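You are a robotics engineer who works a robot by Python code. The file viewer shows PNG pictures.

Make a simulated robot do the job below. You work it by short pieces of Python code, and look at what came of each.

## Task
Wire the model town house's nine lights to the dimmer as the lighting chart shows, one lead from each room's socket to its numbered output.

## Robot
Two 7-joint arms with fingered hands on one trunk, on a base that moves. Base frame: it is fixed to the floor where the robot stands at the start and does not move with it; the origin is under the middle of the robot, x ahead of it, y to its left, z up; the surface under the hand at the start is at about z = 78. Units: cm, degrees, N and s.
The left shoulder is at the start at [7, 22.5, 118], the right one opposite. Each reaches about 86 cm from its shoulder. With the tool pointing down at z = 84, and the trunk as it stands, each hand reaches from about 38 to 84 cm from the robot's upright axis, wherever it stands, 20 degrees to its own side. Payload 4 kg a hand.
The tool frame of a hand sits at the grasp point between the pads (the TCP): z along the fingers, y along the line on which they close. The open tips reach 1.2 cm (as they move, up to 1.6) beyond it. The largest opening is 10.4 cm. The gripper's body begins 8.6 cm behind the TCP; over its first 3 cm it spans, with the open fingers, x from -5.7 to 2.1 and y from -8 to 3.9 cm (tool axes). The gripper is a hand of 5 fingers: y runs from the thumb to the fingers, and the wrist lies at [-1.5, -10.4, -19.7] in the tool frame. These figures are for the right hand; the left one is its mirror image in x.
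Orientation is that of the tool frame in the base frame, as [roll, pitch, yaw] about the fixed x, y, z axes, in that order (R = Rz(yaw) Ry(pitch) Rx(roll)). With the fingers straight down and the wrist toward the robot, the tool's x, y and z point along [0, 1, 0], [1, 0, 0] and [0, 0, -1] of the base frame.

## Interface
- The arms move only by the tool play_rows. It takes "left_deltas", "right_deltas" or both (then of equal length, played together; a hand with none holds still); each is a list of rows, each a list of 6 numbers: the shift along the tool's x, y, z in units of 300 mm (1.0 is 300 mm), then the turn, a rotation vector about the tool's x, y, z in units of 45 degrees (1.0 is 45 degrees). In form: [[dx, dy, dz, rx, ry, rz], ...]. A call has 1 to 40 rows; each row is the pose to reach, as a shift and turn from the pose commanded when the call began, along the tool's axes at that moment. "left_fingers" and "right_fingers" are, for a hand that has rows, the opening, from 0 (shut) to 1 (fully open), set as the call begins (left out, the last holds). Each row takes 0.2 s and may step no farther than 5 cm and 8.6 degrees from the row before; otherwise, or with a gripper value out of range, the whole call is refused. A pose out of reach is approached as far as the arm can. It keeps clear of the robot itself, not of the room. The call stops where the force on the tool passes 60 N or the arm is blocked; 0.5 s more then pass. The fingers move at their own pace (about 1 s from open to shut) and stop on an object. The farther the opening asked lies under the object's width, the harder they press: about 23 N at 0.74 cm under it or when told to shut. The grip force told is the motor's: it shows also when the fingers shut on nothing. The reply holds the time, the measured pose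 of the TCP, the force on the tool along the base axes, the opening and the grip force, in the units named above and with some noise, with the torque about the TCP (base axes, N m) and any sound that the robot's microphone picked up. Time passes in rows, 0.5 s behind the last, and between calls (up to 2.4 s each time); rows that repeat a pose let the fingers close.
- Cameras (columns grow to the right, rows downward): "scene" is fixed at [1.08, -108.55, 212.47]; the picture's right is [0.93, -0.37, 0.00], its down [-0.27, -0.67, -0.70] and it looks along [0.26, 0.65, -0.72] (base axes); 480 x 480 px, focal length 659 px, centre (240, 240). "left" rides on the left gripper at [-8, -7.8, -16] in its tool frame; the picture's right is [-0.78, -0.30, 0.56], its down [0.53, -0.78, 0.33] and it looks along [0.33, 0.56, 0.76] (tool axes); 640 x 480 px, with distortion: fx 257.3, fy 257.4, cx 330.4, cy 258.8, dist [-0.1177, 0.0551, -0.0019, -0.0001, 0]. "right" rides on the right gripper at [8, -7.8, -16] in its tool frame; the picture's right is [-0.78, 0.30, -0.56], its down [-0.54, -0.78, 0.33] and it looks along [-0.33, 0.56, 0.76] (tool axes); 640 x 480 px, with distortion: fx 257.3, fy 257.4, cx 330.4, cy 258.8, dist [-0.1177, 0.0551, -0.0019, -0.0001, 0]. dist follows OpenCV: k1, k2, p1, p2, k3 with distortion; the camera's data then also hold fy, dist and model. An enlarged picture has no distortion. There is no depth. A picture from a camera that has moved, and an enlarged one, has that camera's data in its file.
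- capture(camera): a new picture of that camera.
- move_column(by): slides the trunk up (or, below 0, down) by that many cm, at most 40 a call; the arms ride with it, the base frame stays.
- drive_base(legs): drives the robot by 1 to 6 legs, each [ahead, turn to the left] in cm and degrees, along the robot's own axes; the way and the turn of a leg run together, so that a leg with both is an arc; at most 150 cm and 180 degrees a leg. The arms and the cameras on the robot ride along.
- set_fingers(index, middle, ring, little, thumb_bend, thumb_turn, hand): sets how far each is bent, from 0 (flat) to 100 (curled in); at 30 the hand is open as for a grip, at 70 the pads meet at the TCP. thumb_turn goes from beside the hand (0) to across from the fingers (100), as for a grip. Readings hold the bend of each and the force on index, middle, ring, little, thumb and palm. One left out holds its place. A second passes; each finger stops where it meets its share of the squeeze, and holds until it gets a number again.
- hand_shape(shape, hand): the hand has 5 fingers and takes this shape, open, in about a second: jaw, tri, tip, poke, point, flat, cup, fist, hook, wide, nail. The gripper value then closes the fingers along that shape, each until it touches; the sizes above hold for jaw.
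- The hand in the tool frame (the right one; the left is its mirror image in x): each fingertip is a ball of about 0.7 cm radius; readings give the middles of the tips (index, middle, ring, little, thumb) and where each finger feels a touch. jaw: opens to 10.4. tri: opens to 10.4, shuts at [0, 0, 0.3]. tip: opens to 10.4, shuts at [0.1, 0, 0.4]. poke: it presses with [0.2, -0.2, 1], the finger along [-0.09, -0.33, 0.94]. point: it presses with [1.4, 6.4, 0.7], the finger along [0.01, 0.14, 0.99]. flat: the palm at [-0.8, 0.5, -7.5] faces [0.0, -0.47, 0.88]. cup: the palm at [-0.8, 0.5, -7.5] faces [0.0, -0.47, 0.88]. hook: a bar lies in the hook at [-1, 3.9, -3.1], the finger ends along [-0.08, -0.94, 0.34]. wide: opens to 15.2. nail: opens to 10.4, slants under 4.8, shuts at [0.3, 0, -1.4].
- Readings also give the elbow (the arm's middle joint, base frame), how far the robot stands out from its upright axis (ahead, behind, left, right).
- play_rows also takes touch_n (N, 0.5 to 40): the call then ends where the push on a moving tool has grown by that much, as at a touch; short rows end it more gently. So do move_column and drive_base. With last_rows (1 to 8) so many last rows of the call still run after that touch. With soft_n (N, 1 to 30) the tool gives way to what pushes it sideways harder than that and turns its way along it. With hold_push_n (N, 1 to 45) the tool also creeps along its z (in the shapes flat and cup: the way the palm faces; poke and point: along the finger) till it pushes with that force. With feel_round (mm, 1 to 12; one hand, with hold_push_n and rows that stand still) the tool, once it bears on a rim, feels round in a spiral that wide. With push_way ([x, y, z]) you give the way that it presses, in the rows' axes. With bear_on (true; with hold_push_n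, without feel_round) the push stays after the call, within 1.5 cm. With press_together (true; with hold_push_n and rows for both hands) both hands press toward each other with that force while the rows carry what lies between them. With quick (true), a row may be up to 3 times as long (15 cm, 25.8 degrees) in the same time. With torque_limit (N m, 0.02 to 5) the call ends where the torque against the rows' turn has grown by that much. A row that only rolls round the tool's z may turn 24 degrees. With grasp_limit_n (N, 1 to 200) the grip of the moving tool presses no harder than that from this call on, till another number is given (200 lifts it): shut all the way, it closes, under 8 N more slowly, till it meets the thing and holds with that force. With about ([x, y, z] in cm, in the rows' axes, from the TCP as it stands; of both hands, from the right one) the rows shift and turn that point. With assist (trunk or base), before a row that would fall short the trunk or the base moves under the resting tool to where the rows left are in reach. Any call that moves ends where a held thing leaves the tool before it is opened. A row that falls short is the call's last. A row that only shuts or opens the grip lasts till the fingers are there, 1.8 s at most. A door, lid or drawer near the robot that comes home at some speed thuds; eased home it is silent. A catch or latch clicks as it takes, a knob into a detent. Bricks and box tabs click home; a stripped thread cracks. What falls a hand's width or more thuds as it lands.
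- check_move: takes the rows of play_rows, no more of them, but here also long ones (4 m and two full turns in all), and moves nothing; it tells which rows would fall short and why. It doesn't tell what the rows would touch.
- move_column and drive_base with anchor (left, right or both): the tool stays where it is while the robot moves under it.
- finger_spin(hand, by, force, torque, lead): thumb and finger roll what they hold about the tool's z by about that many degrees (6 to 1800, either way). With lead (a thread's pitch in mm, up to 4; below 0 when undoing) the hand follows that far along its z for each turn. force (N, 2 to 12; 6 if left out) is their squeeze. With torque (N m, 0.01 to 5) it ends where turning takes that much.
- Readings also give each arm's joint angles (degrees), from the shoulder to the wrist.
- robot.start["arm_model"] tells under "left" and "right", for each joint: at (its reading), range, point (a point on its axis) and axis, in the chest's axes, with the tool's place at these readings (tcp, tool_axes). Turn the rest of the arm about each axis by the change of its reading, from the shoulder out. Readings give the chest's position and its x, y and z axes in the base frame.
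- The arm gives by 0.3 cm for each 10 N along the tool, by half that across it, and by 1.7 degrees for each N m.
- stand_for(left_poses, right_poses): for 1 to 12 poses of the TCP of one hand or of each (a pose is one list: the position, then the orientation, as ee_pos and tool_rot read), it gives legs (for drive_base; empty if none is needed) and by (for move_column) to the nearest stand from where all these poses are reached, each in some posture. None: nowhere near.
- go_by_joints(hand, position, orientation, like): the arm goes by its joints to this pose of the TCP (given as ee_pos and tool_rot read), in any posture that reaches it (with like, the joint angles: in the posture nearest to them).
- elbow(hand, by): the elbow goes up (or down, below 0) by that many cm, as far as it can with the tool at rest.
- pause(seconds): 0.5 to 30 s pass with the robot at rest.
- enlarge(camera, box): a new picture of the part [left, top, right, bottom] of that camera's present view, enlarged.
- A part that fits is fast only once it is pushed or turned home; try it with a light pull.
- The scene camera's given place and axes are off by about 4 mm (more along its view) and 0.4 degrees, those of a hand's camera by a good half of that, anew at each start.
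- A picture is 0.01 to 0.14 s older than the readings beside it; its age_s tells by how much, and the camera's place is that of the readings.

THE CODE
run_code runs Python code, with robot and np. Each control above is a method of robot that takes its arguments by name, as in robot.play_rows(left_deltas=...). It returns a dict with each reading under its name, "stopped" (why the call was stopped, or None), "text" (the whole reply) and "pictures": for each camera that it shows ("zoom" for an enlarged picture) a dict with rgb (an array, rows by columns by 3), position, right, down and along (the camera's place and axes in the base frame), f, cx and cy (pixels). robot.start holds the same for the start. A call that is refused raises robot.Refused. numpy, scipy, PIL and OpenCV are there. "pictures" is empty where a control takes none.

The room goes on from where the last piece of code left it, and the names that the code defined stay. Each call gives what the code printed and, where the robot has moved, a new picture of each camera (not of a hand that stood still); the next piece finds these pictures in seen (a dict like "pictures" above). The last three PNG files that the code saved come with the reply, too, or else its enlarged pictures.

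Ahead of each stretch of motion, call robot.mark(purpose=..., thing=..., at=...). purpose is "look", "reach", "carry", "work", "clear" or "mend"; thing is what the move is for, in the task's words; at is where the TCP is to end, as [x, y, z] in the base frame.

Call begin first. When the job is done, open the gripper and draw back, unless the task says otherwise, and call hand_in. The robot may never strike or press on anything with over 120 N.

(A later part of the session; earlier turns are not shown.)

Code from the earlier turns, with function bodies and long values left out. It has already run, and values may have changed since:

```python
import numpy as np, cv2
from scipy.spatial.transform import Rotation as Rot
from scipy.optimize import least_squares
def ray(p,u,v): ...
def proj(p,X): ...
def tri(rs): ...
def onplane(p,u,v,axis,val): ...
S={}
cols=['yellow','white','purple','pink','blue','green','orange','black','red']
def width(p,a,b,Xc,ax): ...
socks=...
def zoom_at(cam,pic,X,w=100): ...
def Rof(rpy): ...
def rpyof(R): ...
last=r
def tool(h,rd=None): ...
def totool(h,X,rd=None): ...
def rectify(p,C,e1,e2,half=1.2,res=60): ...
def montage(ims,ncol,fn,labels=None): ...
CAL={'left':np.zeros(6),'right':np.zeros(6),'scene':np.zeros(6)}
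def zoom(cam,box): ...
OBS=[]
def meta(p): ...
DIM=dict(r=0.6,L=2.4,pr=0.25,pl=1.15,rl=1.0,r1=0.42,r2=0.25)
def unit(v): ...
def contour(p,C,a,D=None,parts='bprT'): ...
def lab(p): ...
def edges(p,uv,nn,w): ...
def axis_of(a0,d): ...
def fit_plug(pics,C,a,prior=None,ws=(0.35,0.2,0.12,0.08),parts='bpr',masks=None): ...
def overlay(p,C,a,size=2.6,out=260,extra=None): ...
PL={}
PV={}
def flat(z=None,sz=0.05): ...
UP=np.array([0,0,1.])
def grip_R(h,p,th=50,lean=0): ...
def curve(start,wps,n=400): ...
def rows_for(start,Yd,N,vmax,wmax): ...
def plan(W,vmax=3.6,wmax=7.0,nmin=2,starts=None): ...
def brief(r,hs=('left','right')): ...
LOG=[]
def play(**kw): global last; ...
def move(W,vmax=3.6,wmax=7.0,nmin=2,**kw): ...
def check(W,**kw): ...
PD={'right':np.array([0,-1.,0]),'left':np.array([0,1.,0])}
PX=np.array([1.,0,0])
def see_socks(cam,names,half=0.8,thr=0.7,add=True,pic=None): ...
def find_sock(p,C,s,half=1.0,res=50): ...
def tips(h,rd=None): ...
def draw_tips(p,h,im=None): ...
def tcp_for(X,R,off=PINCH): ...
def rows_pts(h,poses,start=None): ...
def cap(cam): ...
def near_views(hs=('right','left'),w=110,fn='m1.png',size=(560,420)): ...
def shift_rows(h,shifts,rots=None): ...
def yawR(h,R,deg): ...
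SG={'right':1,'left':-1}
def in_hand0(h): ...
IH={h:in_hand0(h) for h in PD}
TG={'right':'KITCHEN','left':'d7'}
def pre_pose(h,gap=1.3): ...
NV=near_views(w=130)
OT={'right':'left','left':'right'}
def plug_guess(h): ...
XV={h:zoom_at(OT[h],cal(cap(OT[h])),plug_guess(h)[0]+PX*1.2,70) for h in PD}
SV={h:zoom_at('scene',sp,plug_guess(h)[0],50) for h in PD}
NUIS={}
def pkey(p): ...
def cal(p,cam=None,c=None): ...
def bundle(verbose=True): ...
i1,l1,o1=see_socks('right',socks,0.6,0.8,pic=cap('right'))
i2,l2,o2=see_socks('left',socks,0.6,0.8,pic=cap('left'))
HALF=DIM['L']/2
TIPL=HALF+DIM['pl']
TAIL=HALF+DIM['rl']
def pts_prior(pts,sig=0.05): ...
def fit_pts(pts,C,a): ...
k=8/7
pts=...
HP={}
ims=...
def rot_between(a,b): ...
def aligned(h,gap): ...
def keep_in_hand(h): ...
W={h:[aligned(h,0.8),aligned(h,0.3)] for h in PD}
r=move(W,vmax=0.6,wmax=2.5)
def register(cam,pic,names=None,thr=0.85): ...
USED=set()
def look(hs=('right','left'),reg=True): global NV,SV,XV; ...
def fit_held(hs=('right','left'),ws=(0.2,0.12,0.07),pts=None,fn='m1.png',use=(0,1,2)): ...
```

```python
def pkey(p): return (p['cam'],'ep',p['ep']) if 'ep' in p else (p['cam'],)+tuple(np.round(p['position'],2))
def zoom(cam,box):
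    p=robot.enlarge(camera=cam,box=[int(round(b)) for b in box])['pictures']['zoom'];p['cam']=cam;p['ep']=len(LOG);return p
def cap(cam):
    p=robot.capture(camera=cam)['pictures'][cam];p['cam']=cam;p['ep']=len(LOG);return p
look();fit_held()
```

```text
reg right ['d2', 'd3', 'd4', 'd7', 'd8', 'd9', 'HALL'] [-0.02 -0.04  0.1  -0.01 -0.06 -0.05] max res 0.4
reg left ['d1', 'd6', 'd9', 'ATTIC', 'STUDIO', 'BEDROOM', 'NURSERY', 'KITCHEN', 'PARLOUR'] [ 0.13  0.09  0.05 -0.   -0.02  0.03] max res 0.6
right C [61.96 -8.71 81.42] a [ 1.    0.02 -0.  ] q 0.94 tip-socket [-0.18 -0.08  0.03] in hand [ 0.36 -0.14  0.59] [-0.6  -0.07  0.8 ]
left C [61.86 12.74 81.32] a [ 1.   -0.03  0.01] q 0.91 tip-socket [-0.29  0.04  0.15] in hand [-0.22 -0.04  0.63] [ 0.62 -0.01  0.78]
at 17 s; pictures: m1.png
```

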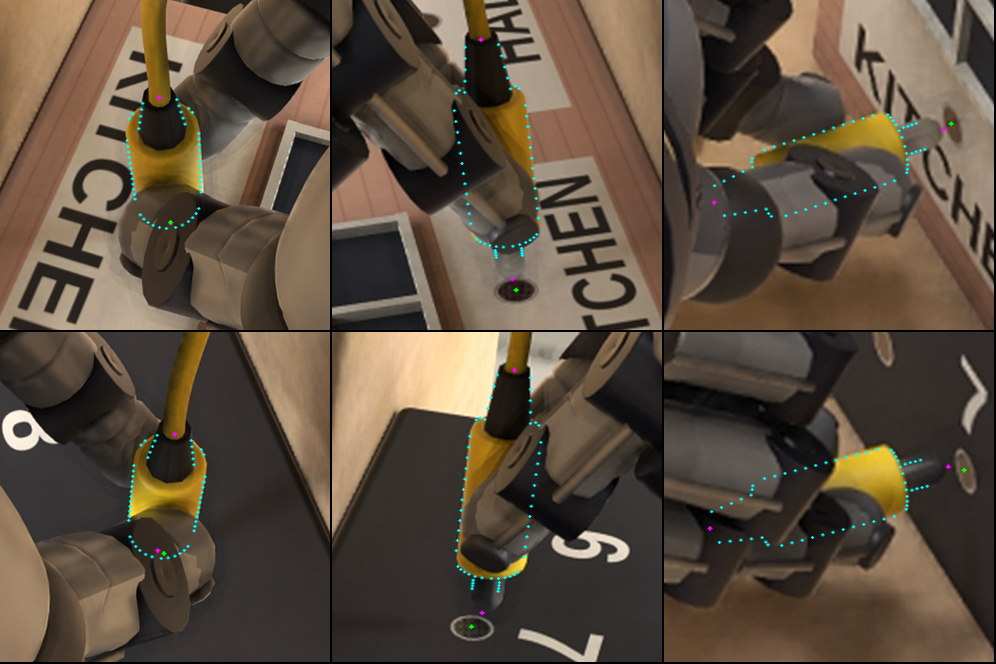

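```python
def insert_rows(h,over=0.2,step=0.15):
    C,a=HP[h];gap=S[TG[h]][0]-(C+a*TIPL)[0]
    g1=max(min(gap-0.1,0.25),0.12)
    rows=plan({h:[aligned(h,g1)]},vmax=0.6,wmax=2.5,nmin=2)[h+'_deltas']
    n=int(np.ceil((g1+DIM['pl']+over)/step))
    return rows+rows_pts(h,[aligned(h,g) for g in np.linspace(g1,-DIM['pl']-over,n+1)[1:]])
def extra(r):
    print([l for l in r['text'].split('\n') if not(l.startswith(('left','right','t:','trunk','robot x','stands','chest')))],r.get('left_touch'),r.get('right_touch'))
for h in PD: keep_in_hand(h)
robot.mark(purpose='work',thing='yellow lead into output 7',at=aligned('left',-1.0)[0].tolist())
print(aligned('left',-1.0)[0])
r=play(left_deltas=insert_rows('left'),touch_n=10);brief(r,['left']);extra(r)
look(['left']);fit_held(['left'])
```

```text
[62.79 12.6  81.75]
t 19.7 stopped None out [64.0, 27.0, 51.6, 49.9]
left [62.4, 12.53, 81.97] [179.8, -51.3, -0.9] F [-8.7, -0.5, 0.7] w 0.47 g 17.8 ff [17.5, 0.0, 0.0, 0.0, 18.5, 0.0] idx [-0.11  0.94  0.41] th [-0.09 -1.02  0.21] q [75, 44, -110, 92, -7, -8, 23]
[] [[-0.2, 0.61, 0.49], None, None, None, [-0.15, -0.54, 0.4]] [[0.21, 0.34, 0.49], None, None, None, [0.14, -0.85, 0.45]]
reg right ['d3', 'd4', 'd8', 'd9', 'HALL'] [ 0.01 -0.05  0.12  0.02  0.01  0.04] max res 0.4
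reg left ['d1', 'd6', 'd9', 'ATTIC', 'STUDIO', 'BEDROOM', 'NURSERY', 'KITCHEN', 'PARLOUR'] [ 0.07  0.03  0.03  0.04 -0.05 -0.04] max res 0.9
left C [62.74 12.71 81.28] a [1.   0.02 0.01] q 0.85 tip-socket [0.59 0.13 0.12] in hand [-0.33 -0.19  0.69] [ 0.63 -0.04  0.77]
at 20 s; pictures: scene, left, m1.png
```

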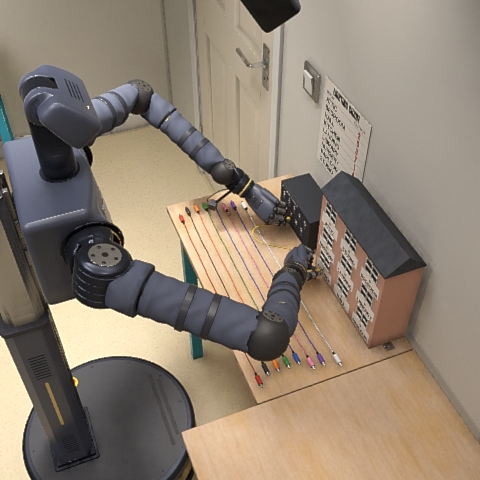

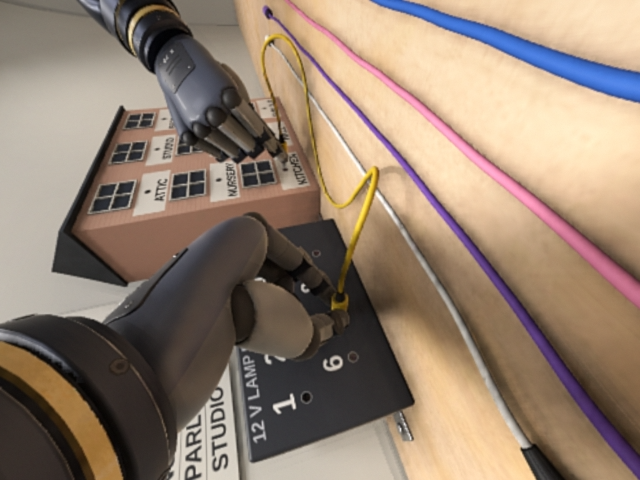

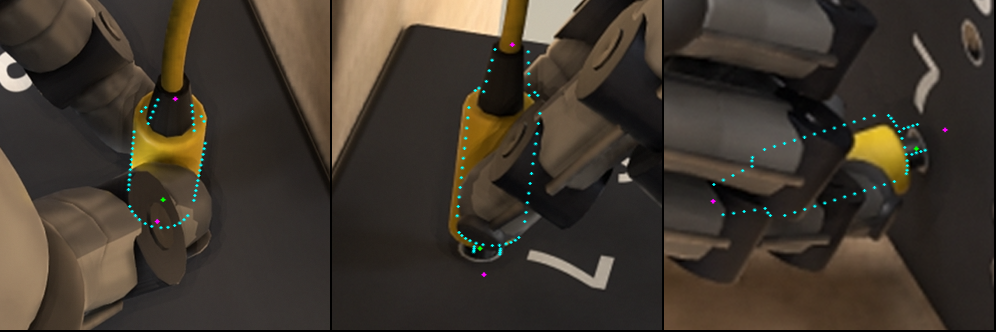

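```python
robot.mark(purpose='work',thing='yellow lead into output 7',at=[62.8,12.6,81.8])
r=play(left_deltas=shift_rows('left',[[x,0,0] for x in np.arange(0.12,0.73,0.12)]),touch_n=10);brief(r,['left']);extra(r)
def sock_views(hs,fn='m1.png',out=330,size=2.2):
    look(hs,reg=False);ims=[]
    for h in hs:
        for p in (NV[h],XV[h],SV[h]):
            p=cal(p);C=S[TG[h]]-PX*0.9;sc=p['f']/((C-p['position'])@p['along']);c=proj(p,C);k=out/(2*size*sc)
            ims.append(cv2.warpAffine(p['rgb'],np.array([[k,0,out/2-k*c[0]],[0,k,out/2-k*c[1]]]),(out,out),flags=cv2.INTER_CUBIC))
    montage(ims,3,fn)
sock_views(['left'])
```

```text
t 21.2 stopped None out [64.5, 27.0, 51.3, 49.9]
left [63.03, 12.45, 81.87] [179.8, -51.2, -0.9] F [-12.4, 1.7, 1.7] w 0.47 g 18.0 ff [17.1, 0.1, 0.0, 0.0, 19.8, 0.1] idx [-0.11  0.94  0.41] th [-0.18 -0.99  0.23] q [75, 43, -110, 91, -6, -7, 23]
['heard: snap'] [[-0.28, 0.57, 0.48], None, None, None, [-0.27, -0.5, 0.41]] [[0.28, 0.35, 0.5], None, None, None, [0.13, -0.79, 0.41]]
at 22 s; pictures: scene, left, m1.png
```

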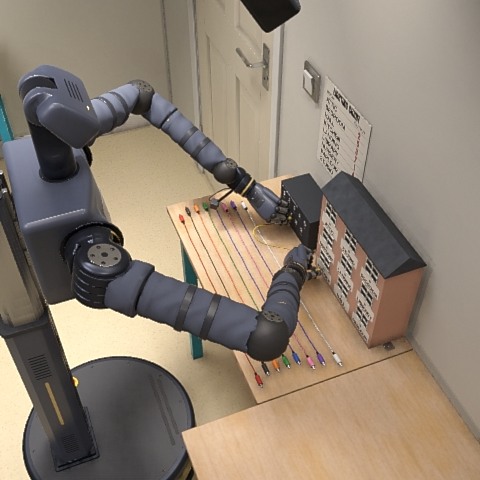

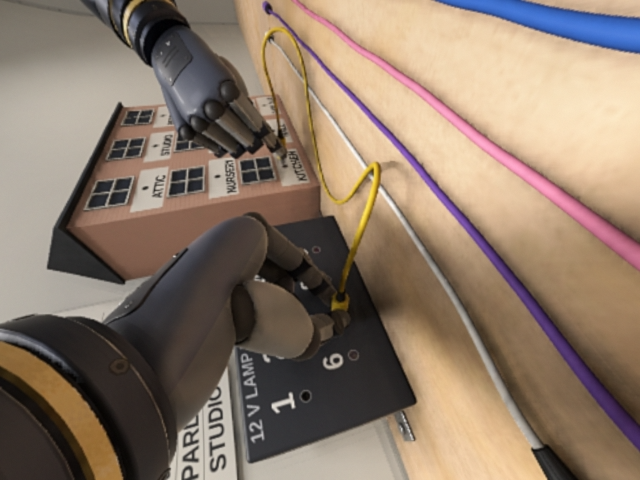

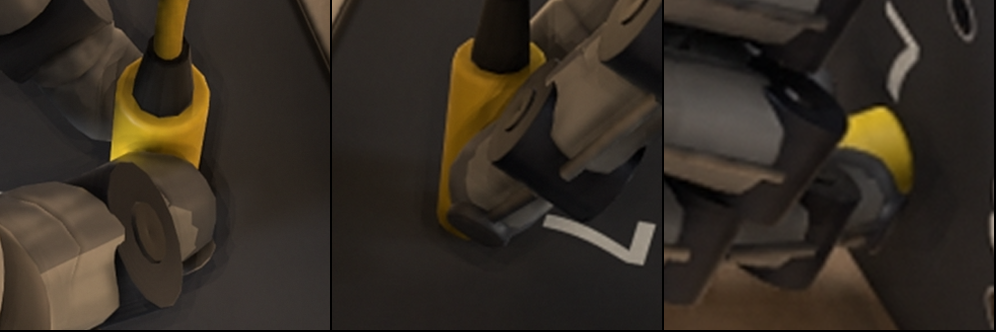

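```python
robot.mark(purpose='work',thing='yellow lead into KITCHEN socket',at=aligned('right',-1.0)[0].tolist())
print(aligned('right',-1.0)[0])
r=play(right_deltas=insert_rows('right',over=0.95,step=0.2),touch_n=17);brief(r);extra(r)
sock_views(['right'])
```

```text
[62.85 -8.41 82.01]
t 24.6 stopped None out [64.7, 27.0, 51.2, 49.0]
left [63.01, 12.48, 81.9] [180.0, -51.3, -1.0] F [-10.5, 2.0, 0.3] w 0.46 g 18.2 ff [16.3, 0.0, 0.0, 0.0, 17.0, 0.0] idx [-0.11  0.94  0.41] th [-0.2  -1.01  0.31] q [75, 43, -110, 91, -6, -7, 23]
right [63.24, -8.36, 82.21] [-179.5, 52.9, -175.5] F [-12.1, -2.8, 2.2] w 0.3 g 17.7 ff [17.2, 0.1, 0.1, 0.0, 24.4, 0.0] idx [0.12 0.69 0.34] th [ 0.04 -1.23  0.3 ] q [76, 38, -111, 89, -11, -8, 28]
['heard: snap'] [[-0.18, 0.51, 0.44], None, None, None, [-0.23, -0.55, 0.43]] [[0.26, 0.29, 0.61], None, None, None, [0.08, -0.91, 0.53]]
at 25 s; pictures: scene, right, m1.png
```

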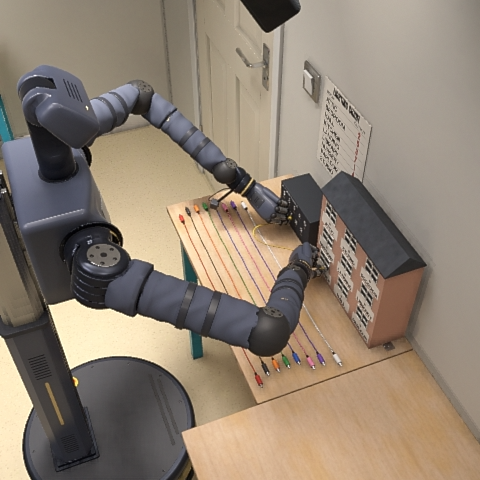

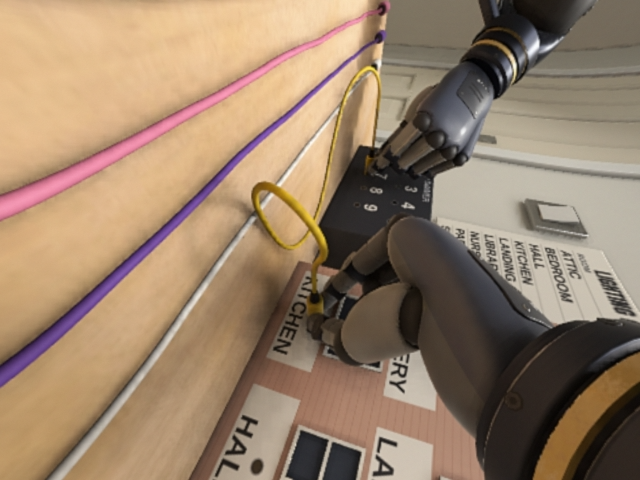

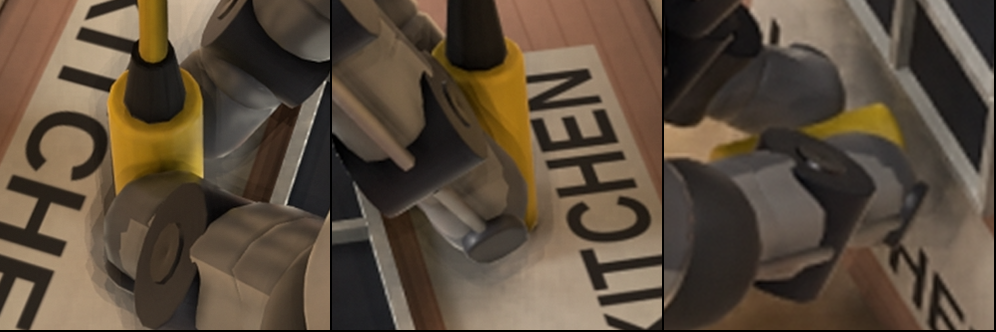

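```python
robot.mark(purpose='work',thing='yellow lead, light pull',at=tool('right')[0].tolist())
r=play(left_deltas=shift_rows('left',[[x,0,0] for x in (-0.3,-0.6,-0.8,-0.85)]),right_deltas=shift_rows('right',[[x,0,0] for x in (-0.3,-0.65,-0.85,-0.92)]));brief(r);extra(r)
sock_views(['right','left'],out=260)
```

```text
t 25.9 stopped None out [64.7, 27.0, 51.4, 49.2]
left [62.94, 12.41, 81.97] [-180.0, -51.7, -0.9] F [0.3, -2.3, 2.2] w 0.47 g 12.0 ff [7.3, 0.0, 0.0, 0.0, 7.0, 0.0] idx [-0.44  0.57  0.33] th [ 0.39 -0.5   0.16] q [74, 43, -109, 92, -7, -8, 23]
right [63.01, -8.43, 82.04] [-179.3, 53.1, -175.6] F [0.5, 0.0, 2.0] w 0.26 g 9.5 ff [11.3, 0.1, 0.0, 0.1, 12.4, 0.1] idx [0.36 0.72 0.49] th [-0.07 -1.07  0.28] q [75, 38, -111, 90, -12, -10, 27]
[] [[-0.48, 0.13, 0.46], None, None, None, [0.1, -0.52, 0.75]] [[0.38, 0.36, 0.5], None, None, None, [0.09, -0.78, 0.64]]
at 26 s; pictures: scene, m1.png
```

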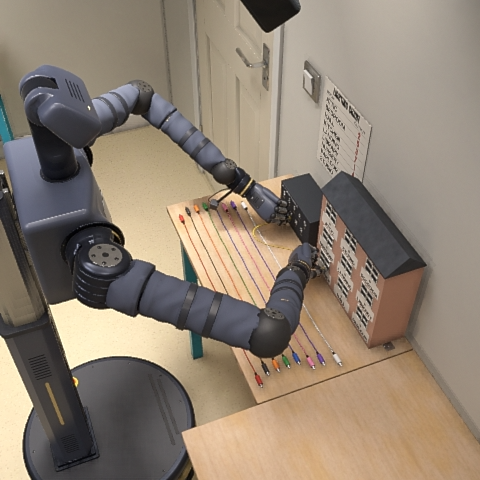

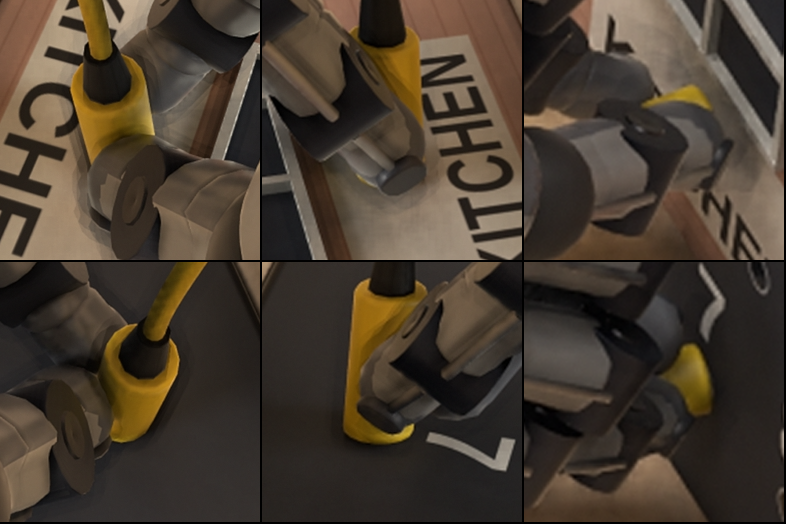

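```python
def seated(s): return S[s]-PX*HALF,PX.copy()
def fit_seated(h,pics,s,ws=(0.25,0.15,0.08),out=330,parts='br',C0=None,a0=None):
    if C0 is None: C0,a0=seated(s)
    C,a,q=fit_plug(pics,C0,a0,prior=lambda C,a:list(((C+a*HALF)-S[s])[1:]/0.08)+[(C[0]-C0[0])/0.3],ws=ws,parts=parts)
    print(s,'front-socket',C+a*HALF-S[s],'axis',a,'q %.2f'%q)
    return C,a,[overlay(p,C,a,size=2.6,out=out,extra=[S[s]]) for p in pics]
look();ims=[]
for h in PD:
    C,a,im=fit_seated(h,[cal(NV[h]),cal(XV[h])],TG[h]);ims+=im+[overlay(cal(SV[h]),C,a,size=2.6,out=330)]
montage(ims,3,'m1.png')
```

```text
reg right ['d3', 'd4', 'd8', 'd9', 'HALL'] [ 0.13  0.08  0.08 -0.05  0.03  0.  ] max res 0.3
reg left ['d1', 'd6', 'd9', 'ATTIC', 'STUDIO', 'BEDROOM', 'NURSERY', 'HALL', 'PARLOUR'] [ 0.15  0.16 -0.01  0.08  0.   -0.06] max res 0.6
KITCHEN front-socket [ 0.01  0.02 -0.04] axis [1.   0.04 0.04] q 0.95
d7 front-socket [-0.    0.07 -0.04] axis [ 0.99 -0.1   0.04] q 0.93
at 26 s; pictures: m1.png
```

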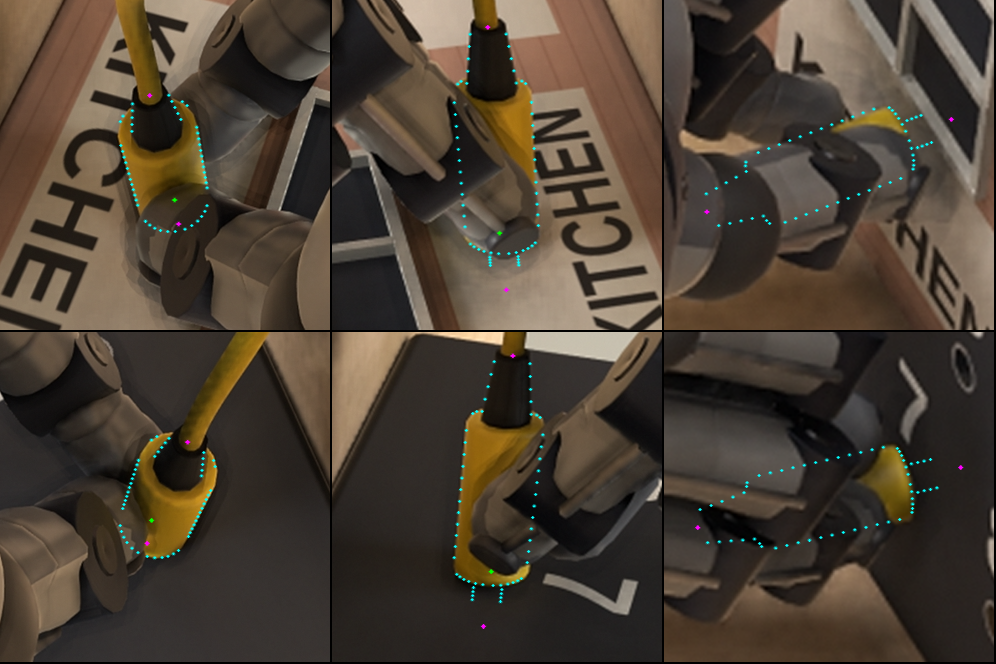

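```python
ZP=78.575
def locate(h,k,cams,ws=(0.5,0.3,0.15,0.08),C0=None,a0=None,out=220,sa=0.3,parts='bpr'):
    C,a=PL[h,k];C=np.array(C if C0 is None else C0,float);C[2]=ZP;a=unit((a if a0 is None else a0)*np.array([1,1,0]));pics=[]
    for c in cams:
        q=cal(cap(c));d=(C-q['position'])@q['along'];u,v=proj(q,C);H,W_=q['rgb'].shape[:2]
        if d>3 and 5<u<W_-5 and 5<v<H-5: pics.append(cal(zoom_at(c,q,C,60 if c=='scene' else 100)))
    C1,a1,q=fit_plug(pics,C,a,prior=lambda C_,a_:[a_[2]/0.004,(C_[2]-ZP)/0.02]+list((a_-a)[:2]/sa),ws=ws,parts=parts)
    print(h,k,C1,a1,'moved',C1-C,'q %.2f'%q);PL[h,k]=(C1,a1)
    return [overlay(p,C1,a1,out=out) for p in pics]
# carry the start measurements into the refined calibration
for h in PD:
    for k in cols:
        pics=[cal(p) for p in PV[h,k]];C,a=PL[h,k]
        C,a,q=fit_plug(pics,[C[0],C[1],ZP],a,prior=flat(ZP,0.03),ws=(0.25,0.12,0.08));PL[h,k]=(C,a)
print({h[0]+k:PL[h,k][0][:2].round(2).tolist() for h in PD for k in cols})
ims=locate('right','white',['scene','left'])+locate('left','white',['right','left'])
montage(ims,4,'m1.png')
a=zoom('scene',[200,170,380,380])
```

```text
{'ryellow': [60.14, -30.58], 'rwhite': [55.69, -33.69], 'rpurple': [52.03, -32.18], 'rpink': [49.34, -32.17], 'rblue': [46.63, -29.77], 'rgreen': [43.92, -29.76], 'rorange': [41.21, -29.77], 'rblack': [38.5, -29.76], 'rred': [35.8, -32.17], 'lyellow': [59.49, 28.16], 'lwhite': [54.95, 25.04], 'lpurple': [52.02, 26.56], 'lpink': [49.33, 26.56], 'lblue': [46.58, 28.68], 'lgreen': [43.94, 28.97], 'lorange': [41.23, 28.98], 'lblack': [38.52, 28.96], 'lred': [35.83, 26.58]}
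right white [ 55.68 -33.69  78.58] [ 0.02 -1.    0.  ] moved [-0.01  0.    0.  ] q 0.94
left white [54.97 25.27 78.58] [0.02 1.   0.  ] moved [0.02 0.23 0.01] q 0.88
at 26 s; pictures: m1.png
```

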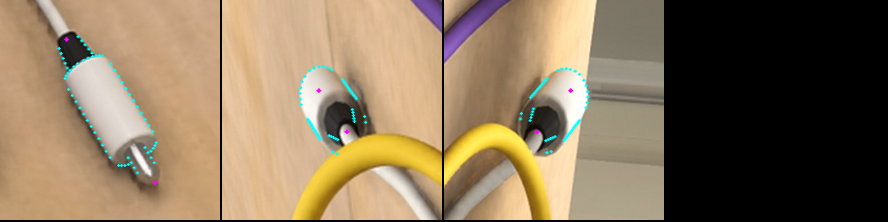

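```python
def mount(h,pic,rd=None):
    p,R=tool(h,rd);Rc=np.stack([pic['right'],pic['down'],pic['along']],1)
    return (pic['position']-p)@R,R.T@Rc
for h in PD: print(h,mount(h,cap(h))[0],mount(h,robot.start['pictures'][h],robot.start)[0],mount(h,cap(h))[1].T.ravel().round(3))
USED|={'KITCHEN','d7'}
FWD=0.7;DWN=0.53
def pick_pose(h,k,dx=0.0,th=50,lean=0):
    C,a=PL[h,k];a=unit(a*np.array([1,1,0]));R=grip_R(h,a,th,lean)
    return np.array([C[0],C[1],ZP])-FWD*a+DWN*UP+dx*unit(R[:,1]*[1,1,0]),R
def hover_pose(h,k,hz=2.5,**kw):
    p,R=pick_pose(h,k,**kw);return p+[0,0,hz],R
def release_and_hover(ks,op=0.25,hz=2.5,zmid=88,dx=None,lift=(-3.0,2.5),park=None):
    W={}
    for h,k in ks.items():
        p0,R0=tool(h);p1,R1=hover_pose(h,k,hz,dx=(dx or {}).get(h,0))
        ang=np.degrees(Rot.from_matrix(R1@R0.T).magnitude())
        W[h]=[(p0+[lift[0],0,lift[1]],R0),(np.array([min(0.5*(p0[0]-5+p1[0]),54),0.45*p0[1]+0.55*p1[1],max(zmid,0.5*(p0[2]+3+p1[2])+2)]),yawR(h,R1,0.45*ang)),(p1+[0,0,1.8],yawR(h,R1,4)),(p1,R1)]
    if park: W.update(park)
    kw=plan(W,vmax=3.4,wmax=7.0)
    for h in W: kw[h+'_deltas']=[[0]*6]+kw[h+'_deltas'];kw[h+'_fingers']=op if np.isscalar(op) else op[h]
    return kw,W
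kw,W=release_and_hover({'right':'white','left':'white'})
print(robot.check_move(**{k:v for k,v in kw.items() if 'deltas' in k})['text'][:200],len(kw['left_deltas']))
def split_rows(kw,n):
    """two calls from one plan: the first n rows, and the rest re-based on row n"""
    A={};B={}
    for k,v in kw.items():
        if 'deltas' not in k: A[k]=v;continue
        v=np.array(v);A[k]=v[:n].tolist();Rn=Rot.from_rotvec(np.radians(v[n-1,3:]*45))
        B[k]=[np.concatenate([Rn.inv().apply(x[:3]-v[n-1,:3]),np.degrees((Rn.inv()*Rot.from_rotvec(np.radians(x[3:]*45))).as_rotvec())/45]).tolist() for x in v[n:]]
    return A,B
# let go first, then reach in one sweep
robot.mark(purpose='clear',thing='yellow lead',at=W['right'][0][0].tolist())
kw1={h+'_deltas':shift_rows(h,[[0,0,0],[-0.1,0,0.1],[-0.7,0,0.7],[-1.8,0,1.7],[-2.6,0,2.4]]) for h in PD}
r=play(**kw1,left_fingers=0.25,right_fingers=0.25);brief(r);extra(r)
sock_views(['right','left'],out=260)
```

```text
right [  8.16  -7.75 -16.  ] [  8.02  -7.95 -16.12] [-0.78  0.29 -0.56 -0.53 -0.78  0.33 -0.33  0.56  0.76]
left [ -8.08  -7.72 -16.15] [ -8.03  -7.82 -15.99] [-0.78 -0.3   0.56  0.54 -0.78  0.33  0.34  0.55  0.76]
every row is in reach
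left fingertips at the last pose, as now bent (base frame): [[55.4, 24.7, 81.0], [54.5, 20.8, 85.9], [54.4, 21.3, 87.6], [54.2, 21.7, 88.8], [54.3, 25.0, 81.7]]
right fingertips  19
t 29.0 stopped None out [62.0, 27.0, 53.1, 50.7]
left [60.21, 12.7, 84.21] [-179.8, -51.5, -0.9] F [0.0, 0.8, 0.4] w 2.6 g 0.0 ff [0.0, 0.0, 0.1, 0.1, 0.0, 0.0] idx [0.07 2.05 0.31] th [-0.05 -2.07  0.3 ] q [79, 47, -113, 101, -4, -13, 22]
right [60.3, -8.34, 84.34] [-179.4, 53.0, -175.6] F [-0.7, -1.1, -0.2] w 2.59 g 0.1 ff [0.0, 0.0, 0.1, 0.0, 0.1, 0.1] idx [0.   1.96 0.45] th [ 0.06 -2.08  0.34] q [80, 42, -114, 100, -9, -14, 27]
[] None None
at 29 s; pictures: scene, right, left, m1.png
```

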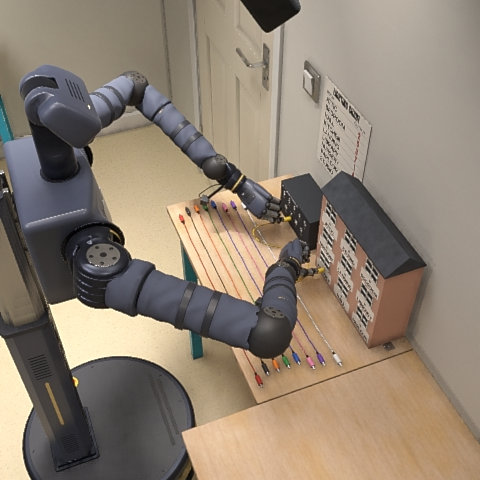

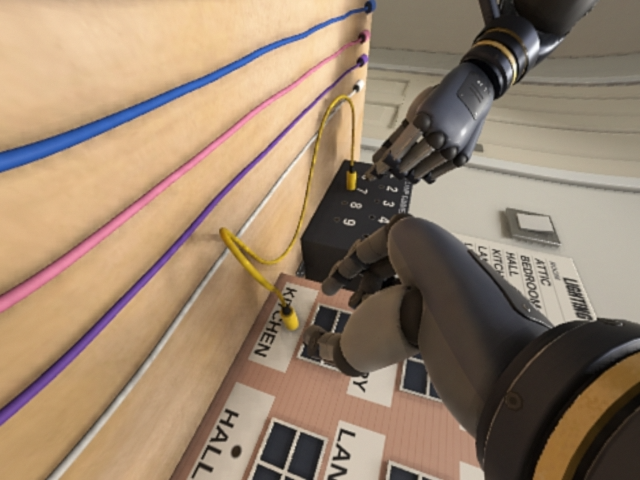

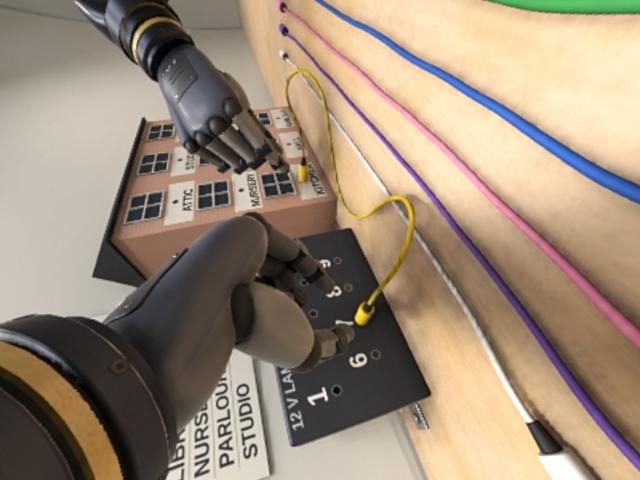

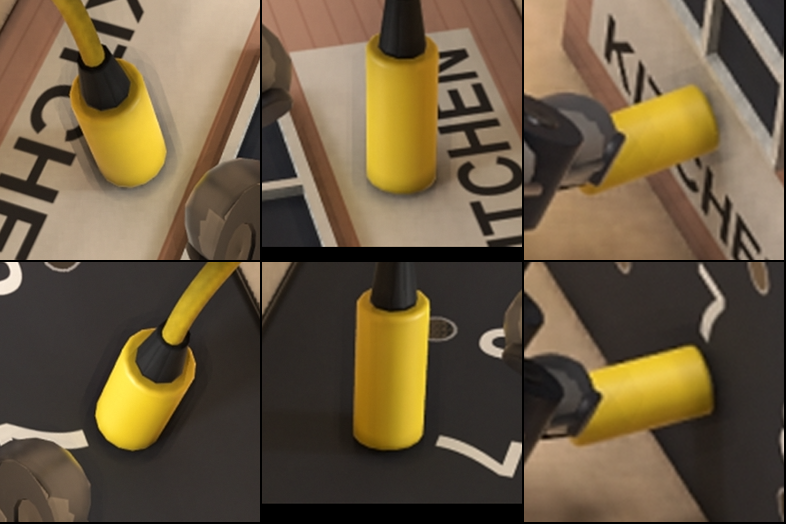

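```python
MR={}
for h in PD:
    Ms=[mount(h,cap(h))[1],mount(h,robot.start['pictures'][h],robot.start)[1]]
    U,_,Vt=np.linalg.svd(sum(Ms));MR[h]=U@Vt
def true_tool(h):
    pic=cap(h);Rc=np.stack([pic['right'],pic['down'],pic['along']],1);U,_,Vt=np.linalg.svd(Rc);Rc=U@Vt
    n=NUIS.get(pkey(pic),np.zeros(6));pos=pic['position']+Rc@n[:3];Rc=Rc@Rot.from_rotvec(np.radians(n[3:])).as_matrix()
    R=Rc@MR[h].T
    return pos-R@np.array([8.0*SG[h],-7.8,-16]),R
look()
for h in PD:
    fit_seated(h,[cal(NV[h]),cal(XV[h])],TG[h]);print(h,true_tool(h)[0]-tool(h)[0])
def to_hover(ks,hz=2.5,zmid=87.5,dx=None):
    W={}
    for h,k in ks.items():
        p0,R0=tool(h);p1,R1=hover_pose(h,k,hz,dx=(dx or {}).get(h,0))
        ang=np.degrees(Rot.from_matrix(R1@R0.T).magnitude())
        W[h]=[(np.array([min(0.5*(p0[0]-3+p1[0]),55),0.55*p0[1]+0.45*p1[1],max(zmid,0.6*p0[2]+0.4*p1[2]+3)]),yawR(h,R1,0.55*ang)),(p1+[0,0,1.8],yawR(h,R1,5)),(p1,R1)]
    return W
W=to_hover({'right':'white','left':'white'})
robot.mark(purpose='reach',thing='white lead',at=pick_pose('right','white')[0].tolist())
r=move(W,vmax=3.4);brief(r)
def at_hover(ks,ws=(0.3,0.15,0.08),cams=None):
    ims=[]
    for h,k in ks.items():
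        register(h,cap(h));ims+=locate(h,k,(cams or {}).get(h,[h,'scene'] if h=='right' else [h]),ws=ws,out=260,sa=0.05)
        p,R=true_tool(h);print('   true-read',p-tool(h)[0],'to go',pick_pose(h,k)[0]-p)
    montage(ims,4,'m1.png')
at_hover({'right':'white','left':'white'})
```

```text
reg right ['d2', 'd3', 'd4', 'd5', 'd8', 'd9', 'HALL'] [ 0.03  0.01  0.1  -0.02 -0.02 -0.01] max res 0.4
reg left ['d1', 'd3', 'd6', 'd8', 'd9', 'ATTIC', 'STUDIO', 'NURSERY', 'HALL', 'PARLOUR'] [-0.02  0.    0.1   0.02 -0.11 -0.02] max res 0.7
KITCHEN front-socket [ 0.02 -0.02 -0.03] axis [1.   0.01 0.06] q 1.00
right [-0.02 -0.01  0.05]
d7 front-socket [-0.01  0.04 -0.02] axis [ 1.   -0.07  0.03] q 1.00
left [ 0.03  0.03 -0.05]
t 32.6 stopped None out [60.1, 27.0, 44.8, 50.7]
left [54.91, 24.47, 81.53] [179.8, -49.7, 88.7] F [0.0, -0.2, 0.5] w 2.6 g 0.0 ff [0.0, 0.0, 0.0, 0.1, 0.1, 0.0] idx [0.07 2.05 0.31] th [-0.05 -2.07  0.3 ] q [64, 31, -98, 98, 12, -102, 56]
right [55.7, -32.99, 81.64] [-179.4, 49.8, 91.8] F [0.3, 0.6, 0.4] w 2.58 g 0.2 ff [0.0, 0.1, 0.1, 0.0, 0.1, 0.1] idx [0.   1.96 0.45] th [ 0.06 -2.08  0.34] q [70, 42, -105, 100, 15, -92, 57]
reg right ['BEDROOM', 'LANDING', 'LIBRARY', 'HALL', 'PARLOUR'] [ 0.1   0.    0.06 -0.03  0.06  0.01] max res 0.3
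right white [ 55.68 -33.69  78.58] [ 0.01 -1.    0.  ] moved [-0.   -0.    0.01] q 1.00
   true-read [-0.08  0.05 -0.04] to go [ 0.05 -0.06 -2.5 ]
reg left ['d1', 'd2', 'd3', 'd6'] [-0.01 -0.05  0.04  0.01  0.    0.01] max res 0.3
left white [54.91 24.96 78.58] [-0.01  1.   -0.  ] moved [-0.06 -0.31  0.01] q 1.00
   true-read [-0.07  0.1  -0.21] to go [ 0.07 -0.31 -2.21]
at 33 s; pictures: scene, right, left, m1.png
```

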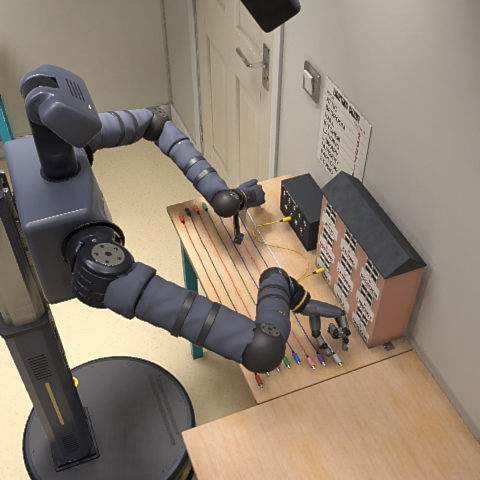

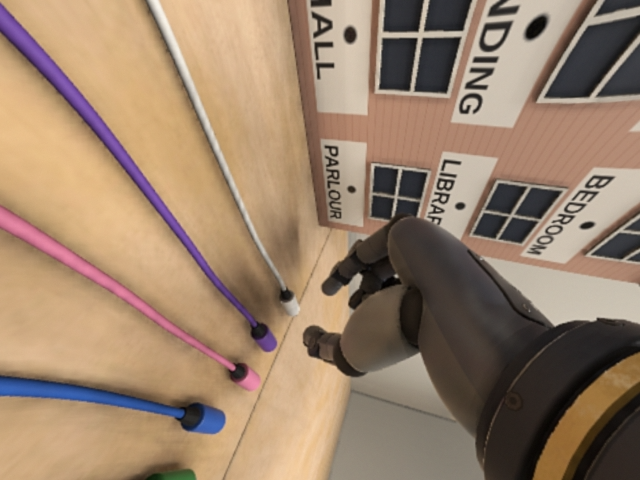

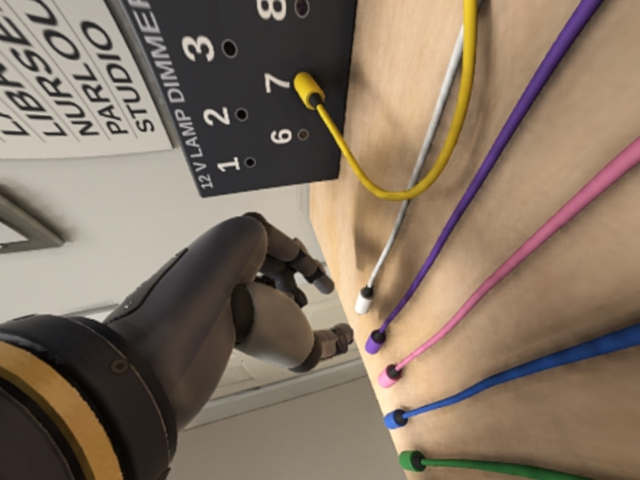

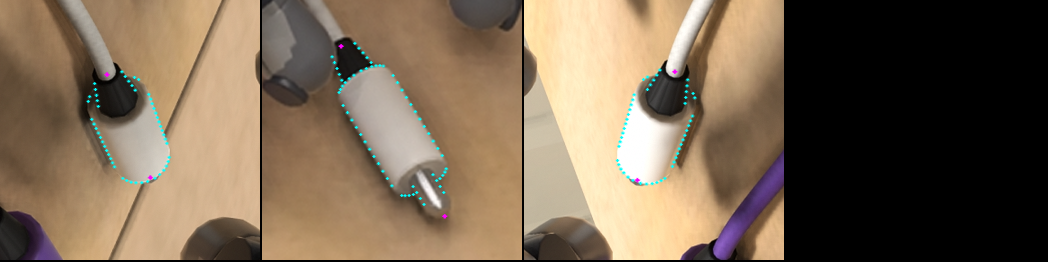

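```python
def descend(ks,dx=None,op=None,dz=0.0):
    st={h:true_tool(h) for h in ks};W={}
    for h,k in ks.items():
        p,R=pick_pose(h,k,dx=(dx or {}).get(h,0));p=p+[0,0,dz];W[h]=[(p+[0,0,1.2],R),(p,R)]
    kw=plan(W,vmax=0.5,wmax=3,starts=st)
    if op is not None:
        for h in ks: kw[h+'_fingers']=op
    r=play(**kw,touch_n=6);brief(r,list(ks));extra(r);return r
def close(hs):
    kw={}
    for h in hs: kw[h+'_deltas']=[[0]*6];kw[h+'_fingers']=0
    r=play(**kw,grasp_limit_n=18);brief(r,list(hs));extra(r);return r
robot.mark(purpose='reach',thing='white lead',at=pick_pose('right','white')[0].tolist())
r=descend({'right':'white','left':'white'},dx={'left':0.2},op=0.21)
NV=near_views(fn='m2.png',size=(400,300))
if r['stopped'] is None:
    r=close(PD);NV=near_views(size=(400,300))
```

```text
t 34.6 stopped None out [60.3, 27.0, 43.5, 50.0]
right [55.8, -33.02, 79.11] [179.9, 49.9, 90.7] F [0.0, 1.4, 1.1] w 2.3 g 0.0 ff [0.0, 0.0, 0.1, 0.0, 0.0, 0.0] idx [0.07 1.81 0.42] th [ 0.01 -1.93  0.31] q [68, 41, -105, 96, 13, -90, 59]
left [55.31, 24.1, 79.24] [179.6, -49.7, 90.6] F [-0.3, -0.9, -0.9] w 2.23 g 0.0 ff [0.0, 0.0, 0.0, 0.1, 0.1, 0.1] idx [-0.07  1.74  0.39] th [ 0.03 -1.92  0.33] q [62, 29, -98, 92, 11, -100, 57]
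[] None None
t 36.1 stopped None out [60.0, 27.0, 43.6, 50.0]
right [55.79, -33.01, 79.15] [179.9, 49.9, 90.7] F [-0.3, 0.1, 0.6] w 0.95 g 15.1 ff [11.5, 0.1, 0.1, 0.0, 11.1, 0.1] idx [0.1  1.09 0.32] th [ 0.   -0.86  0.17] q [68, 41, -105, 96, 13, -90, 59]
left [55.27, 24.13, 79.23] [179.6, -49.7, 90.6] F [1.2, 0.5, 1.8] w 0.69 g 8.3 ff [12.2, 0.0, 0.0, 0.0, 12.5, 0.0] idx [-0.08  0.83  0.35] th [-0.03 -1.11  0.19] q [62, 29, -98, 93, 11, -101, 57]
[] [[-0.25, 0.39, 0.48], None, None, None, [-0.07, -0.66, 0.43]] [[0.22, 0.66, 0.49], None, None, None, [0.2, -0.41, 0.39]]
at 36 s; pictures: scene, right, left, m2.png, m1.png
```

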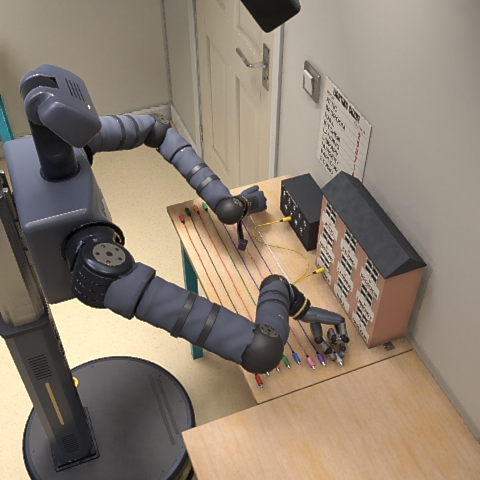

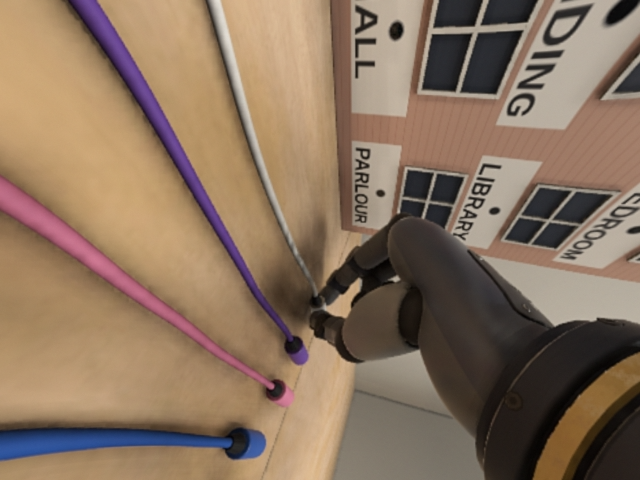

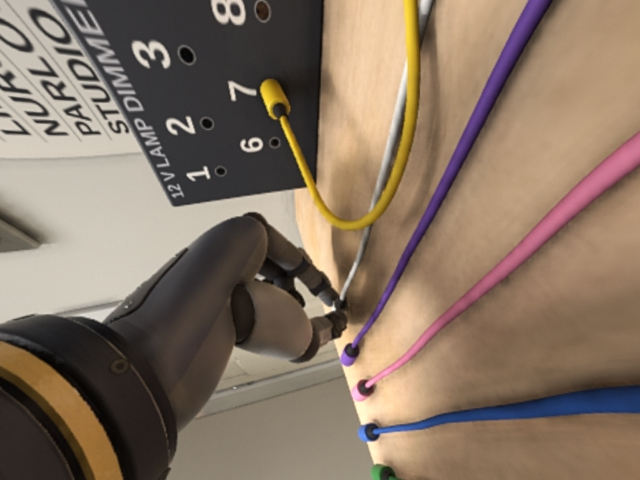

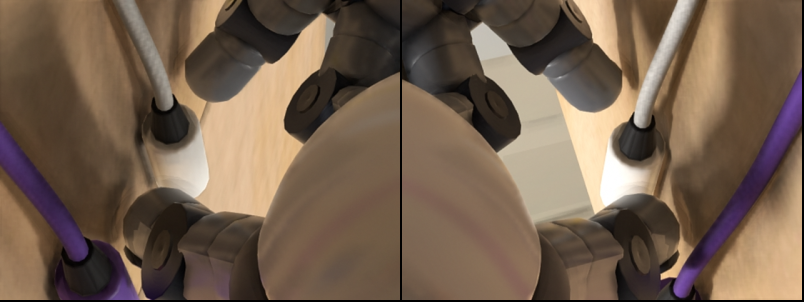

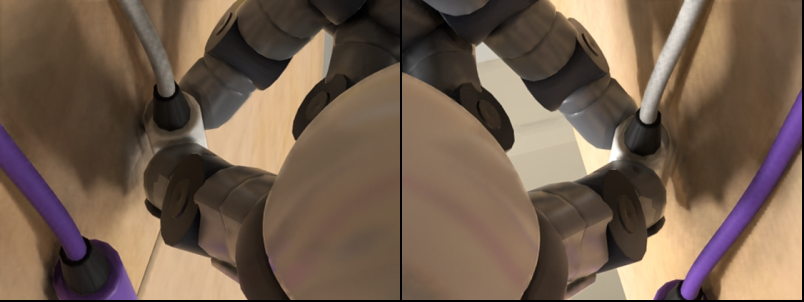

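```python
def in_hand0(h,fwd=0.7,down=0.62):
    ft=np.array(last[h+'_fingertips']);yc=(ft[0,1]+ft[4,1])/2
    at=np.array([-0.643*SG[h],0,0.766]);dn=np.array([0.766*SG[h],0,0.643])
    return np.array([0,yc*0.7,0])+down*dn+fwd*at,unit(at+0.03*dn+np.array([0,-0.03,0]))
def pre_pose(h,gap=0.9,lean=0):
    R=grip_R(h,PX,50,lean);R=rot_between(R@IH[h][1],PX)@R;X=S[TG[h]]-PX*(TIPL+gap)
    return X-R@IH[h][0],R
def score(pics,C,a):
    tot=0
    for p in pics:
        uv,nn,tag=contour(p,C,a);sc=p['f']/((C-p['position'])@p['along']);d=max(0.03*sc,1.2)
        f=lambda Q:cv2.remap(lab(p),(Q[None,:,0]-0.5).astype(np.float32),(Q[None,:,1]-0.5).astype(np.float32),cv2.INTER_LINEAR,borderMode=cv2.BORDER_REPLICATE)[0]
        g=np.linalg.norm(f(uv+d*nn)-f(uv-d*nn),axis=1);tot+=np.minimum(g,22).mean()
    return tot
rng=np.random.default_rng(0)
def fit_held(hs=('right','left'),pts=None,fn='m1.png',use=(0,1,2),nstart=8,out=330):
    ims=[]
    for h in hs:
        p,R=true_tool(h);C0,a0=p+R@IH[h][0],R@IH[h][1];pics=[cal(NV[h]),cal(XV[h]),cal(SV[h])]
        up=[pics[i] for i in (use[h] if isinstance(use,dict) else use)]
        f=pts_prior(pts[h]) if pts and h in pts else (lambda C,a:[])
        if pts and h in pts: C0,a0,e=fit_pts(pts[h],C0,a0);print('  pts res',e)
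        res=[]
        for i in range(nstart):
            Cs=C0+(rng.normal(size=3)*[0.2,0.1,0.1] if i else 0);as_=axis_of(a0,rng.normal(size=2)*0.05*(i>0))
            C,a,q=fit_plug(up,Cs,as_,prior=lambda C,a:list(f(C,a))+list((C-C0)/0.25)+list((a-a0)/0.1),ws=(0.2,0.12,0.07))
            res.append((score(up,C,a),C,a,q))
        res.sort(key=lambda t:-t[0]);s,C,a,q=res[0]
        HP[h]=(C,a);IH[h]=((C-p)@R,a@R)
        print(h,'a',a,'q %.2f'%q,'tip-socket',C+a*TIPL-S[TG[h]],'in hand',IH[h][0],IH[h][1],'scores',[round(float(t[0]),1) for t in res[:5]])
        ims+=[overlay(p_,C,a,size=2.8,out=out,extra=[S[TG[h]]]) for p_ in pics]
    montage(ims,3,fn)
def carry_path(h,zmid,xmid=None,gap=0.9,lean=0,lift=3.5,back=2.0,up=1.5,fy=0.6):
    p1,R1=pre_pose(h,gap,lean);p0,R0=tool(h);ang=np.degrees(Rot.from_matrix(R1@R0.T).magnitude())
    xm=xmid if xmid is not None else min(0.5*(p0[0]+p1[0])-2,55.5)
    return [(p0+[0,0,lift*0.6],yawR(h,R0,2)),(np.array([xm,(1-fy)*p0[1]+fy*p1[1],zmid]),yawR(h,R1,-0.42*ang)),(p1+[-back,0,up],yawR(h,R1,-6)),(p1,R1)]
TG={'right':'PARLOUR','left':'d9'}
for h in PD: IH[h]=in_hand0(h)
W={'right':carry_path('right',84.5,55),'left':carry_path('left',86.5,54,up=2.2)}
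robot.mark(purpose='carry',thing='white lead',at=W['right'][-1][0].tolist())
r=move(W,vmax=2.8,wmax=6.5);brief(r);extra(r)
look();fit_held()
```

```text
t 37.8 stopped stopped in row 6 (right hand): the held thing left the tool; the commanded pose is now the measured one out [59.6, 27.0, 46.5, 53.6]
left [55.06, 22.12, 84.04] [-179.5, -50.3, 74.2] F [0.4, 0.2, 0.4] w 0.81 g 7.9 ff [5.8, 0.0, 0.0, 0.1, 6.1, 0.0] idx [-0.17  0.81  0.38] th [-0.03 -1.11  0.19] q [68, 35, -101, 107, 10, -97, 50]
right [55.7, -32.43, 82.95] [179.8, 50.6, 106.0] F [-0.5, -0.5, 0.3] w 0.01 g 7.7 ff [0.0, 0.0, 0.1, 0.1, 0.0, 0.0] idx [0.08 0.68 0.51] th [-0.12 -0.52  0.2 ] q [74, 49, -110, 108, 8, -82, 52]
['stopped in row 6 (right hand): the held thing left the tool; the commanded pose is now the measured one'] [[-0.27, 0.4, 0.46], None, None, None, [-0.3, -0.65, 0.36]] None
reg right ['BEDROOM', 'LANDING', 'HALL', 'PARLOUR'] [ 0.05  0.02  0.05 -0.03  0.06  0.01] max res 0.4
reg left ['d1', 'd2', 'd3', 'd4', 'd6', 'd8', 'd9'] [ 0.04 -0.01  0.    0.02  0.05 -0.05] max res 0.8
right a [ 0.13 -0.99 -0.06] q 0.88 tip-socket [-8.56 -6.77  1.13] in hand [-0.03 -0.22  0.7 ] [-0.58 -0.15  0.8 ] scores [10.2, 8.5, 8.2, 8.1, 7.0]
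left a [0.19 0.98 0.05] q 0.90 tip-socket [-9.27 19.06  2.54] in hand [-0.09 -0.3   0.75] [ 0.67 -0.07  0.74] scores [14.9, 13.0, 12.0, 11.7, 11.6]
at 38 s; pictures: scene, right, left, m1.png
```

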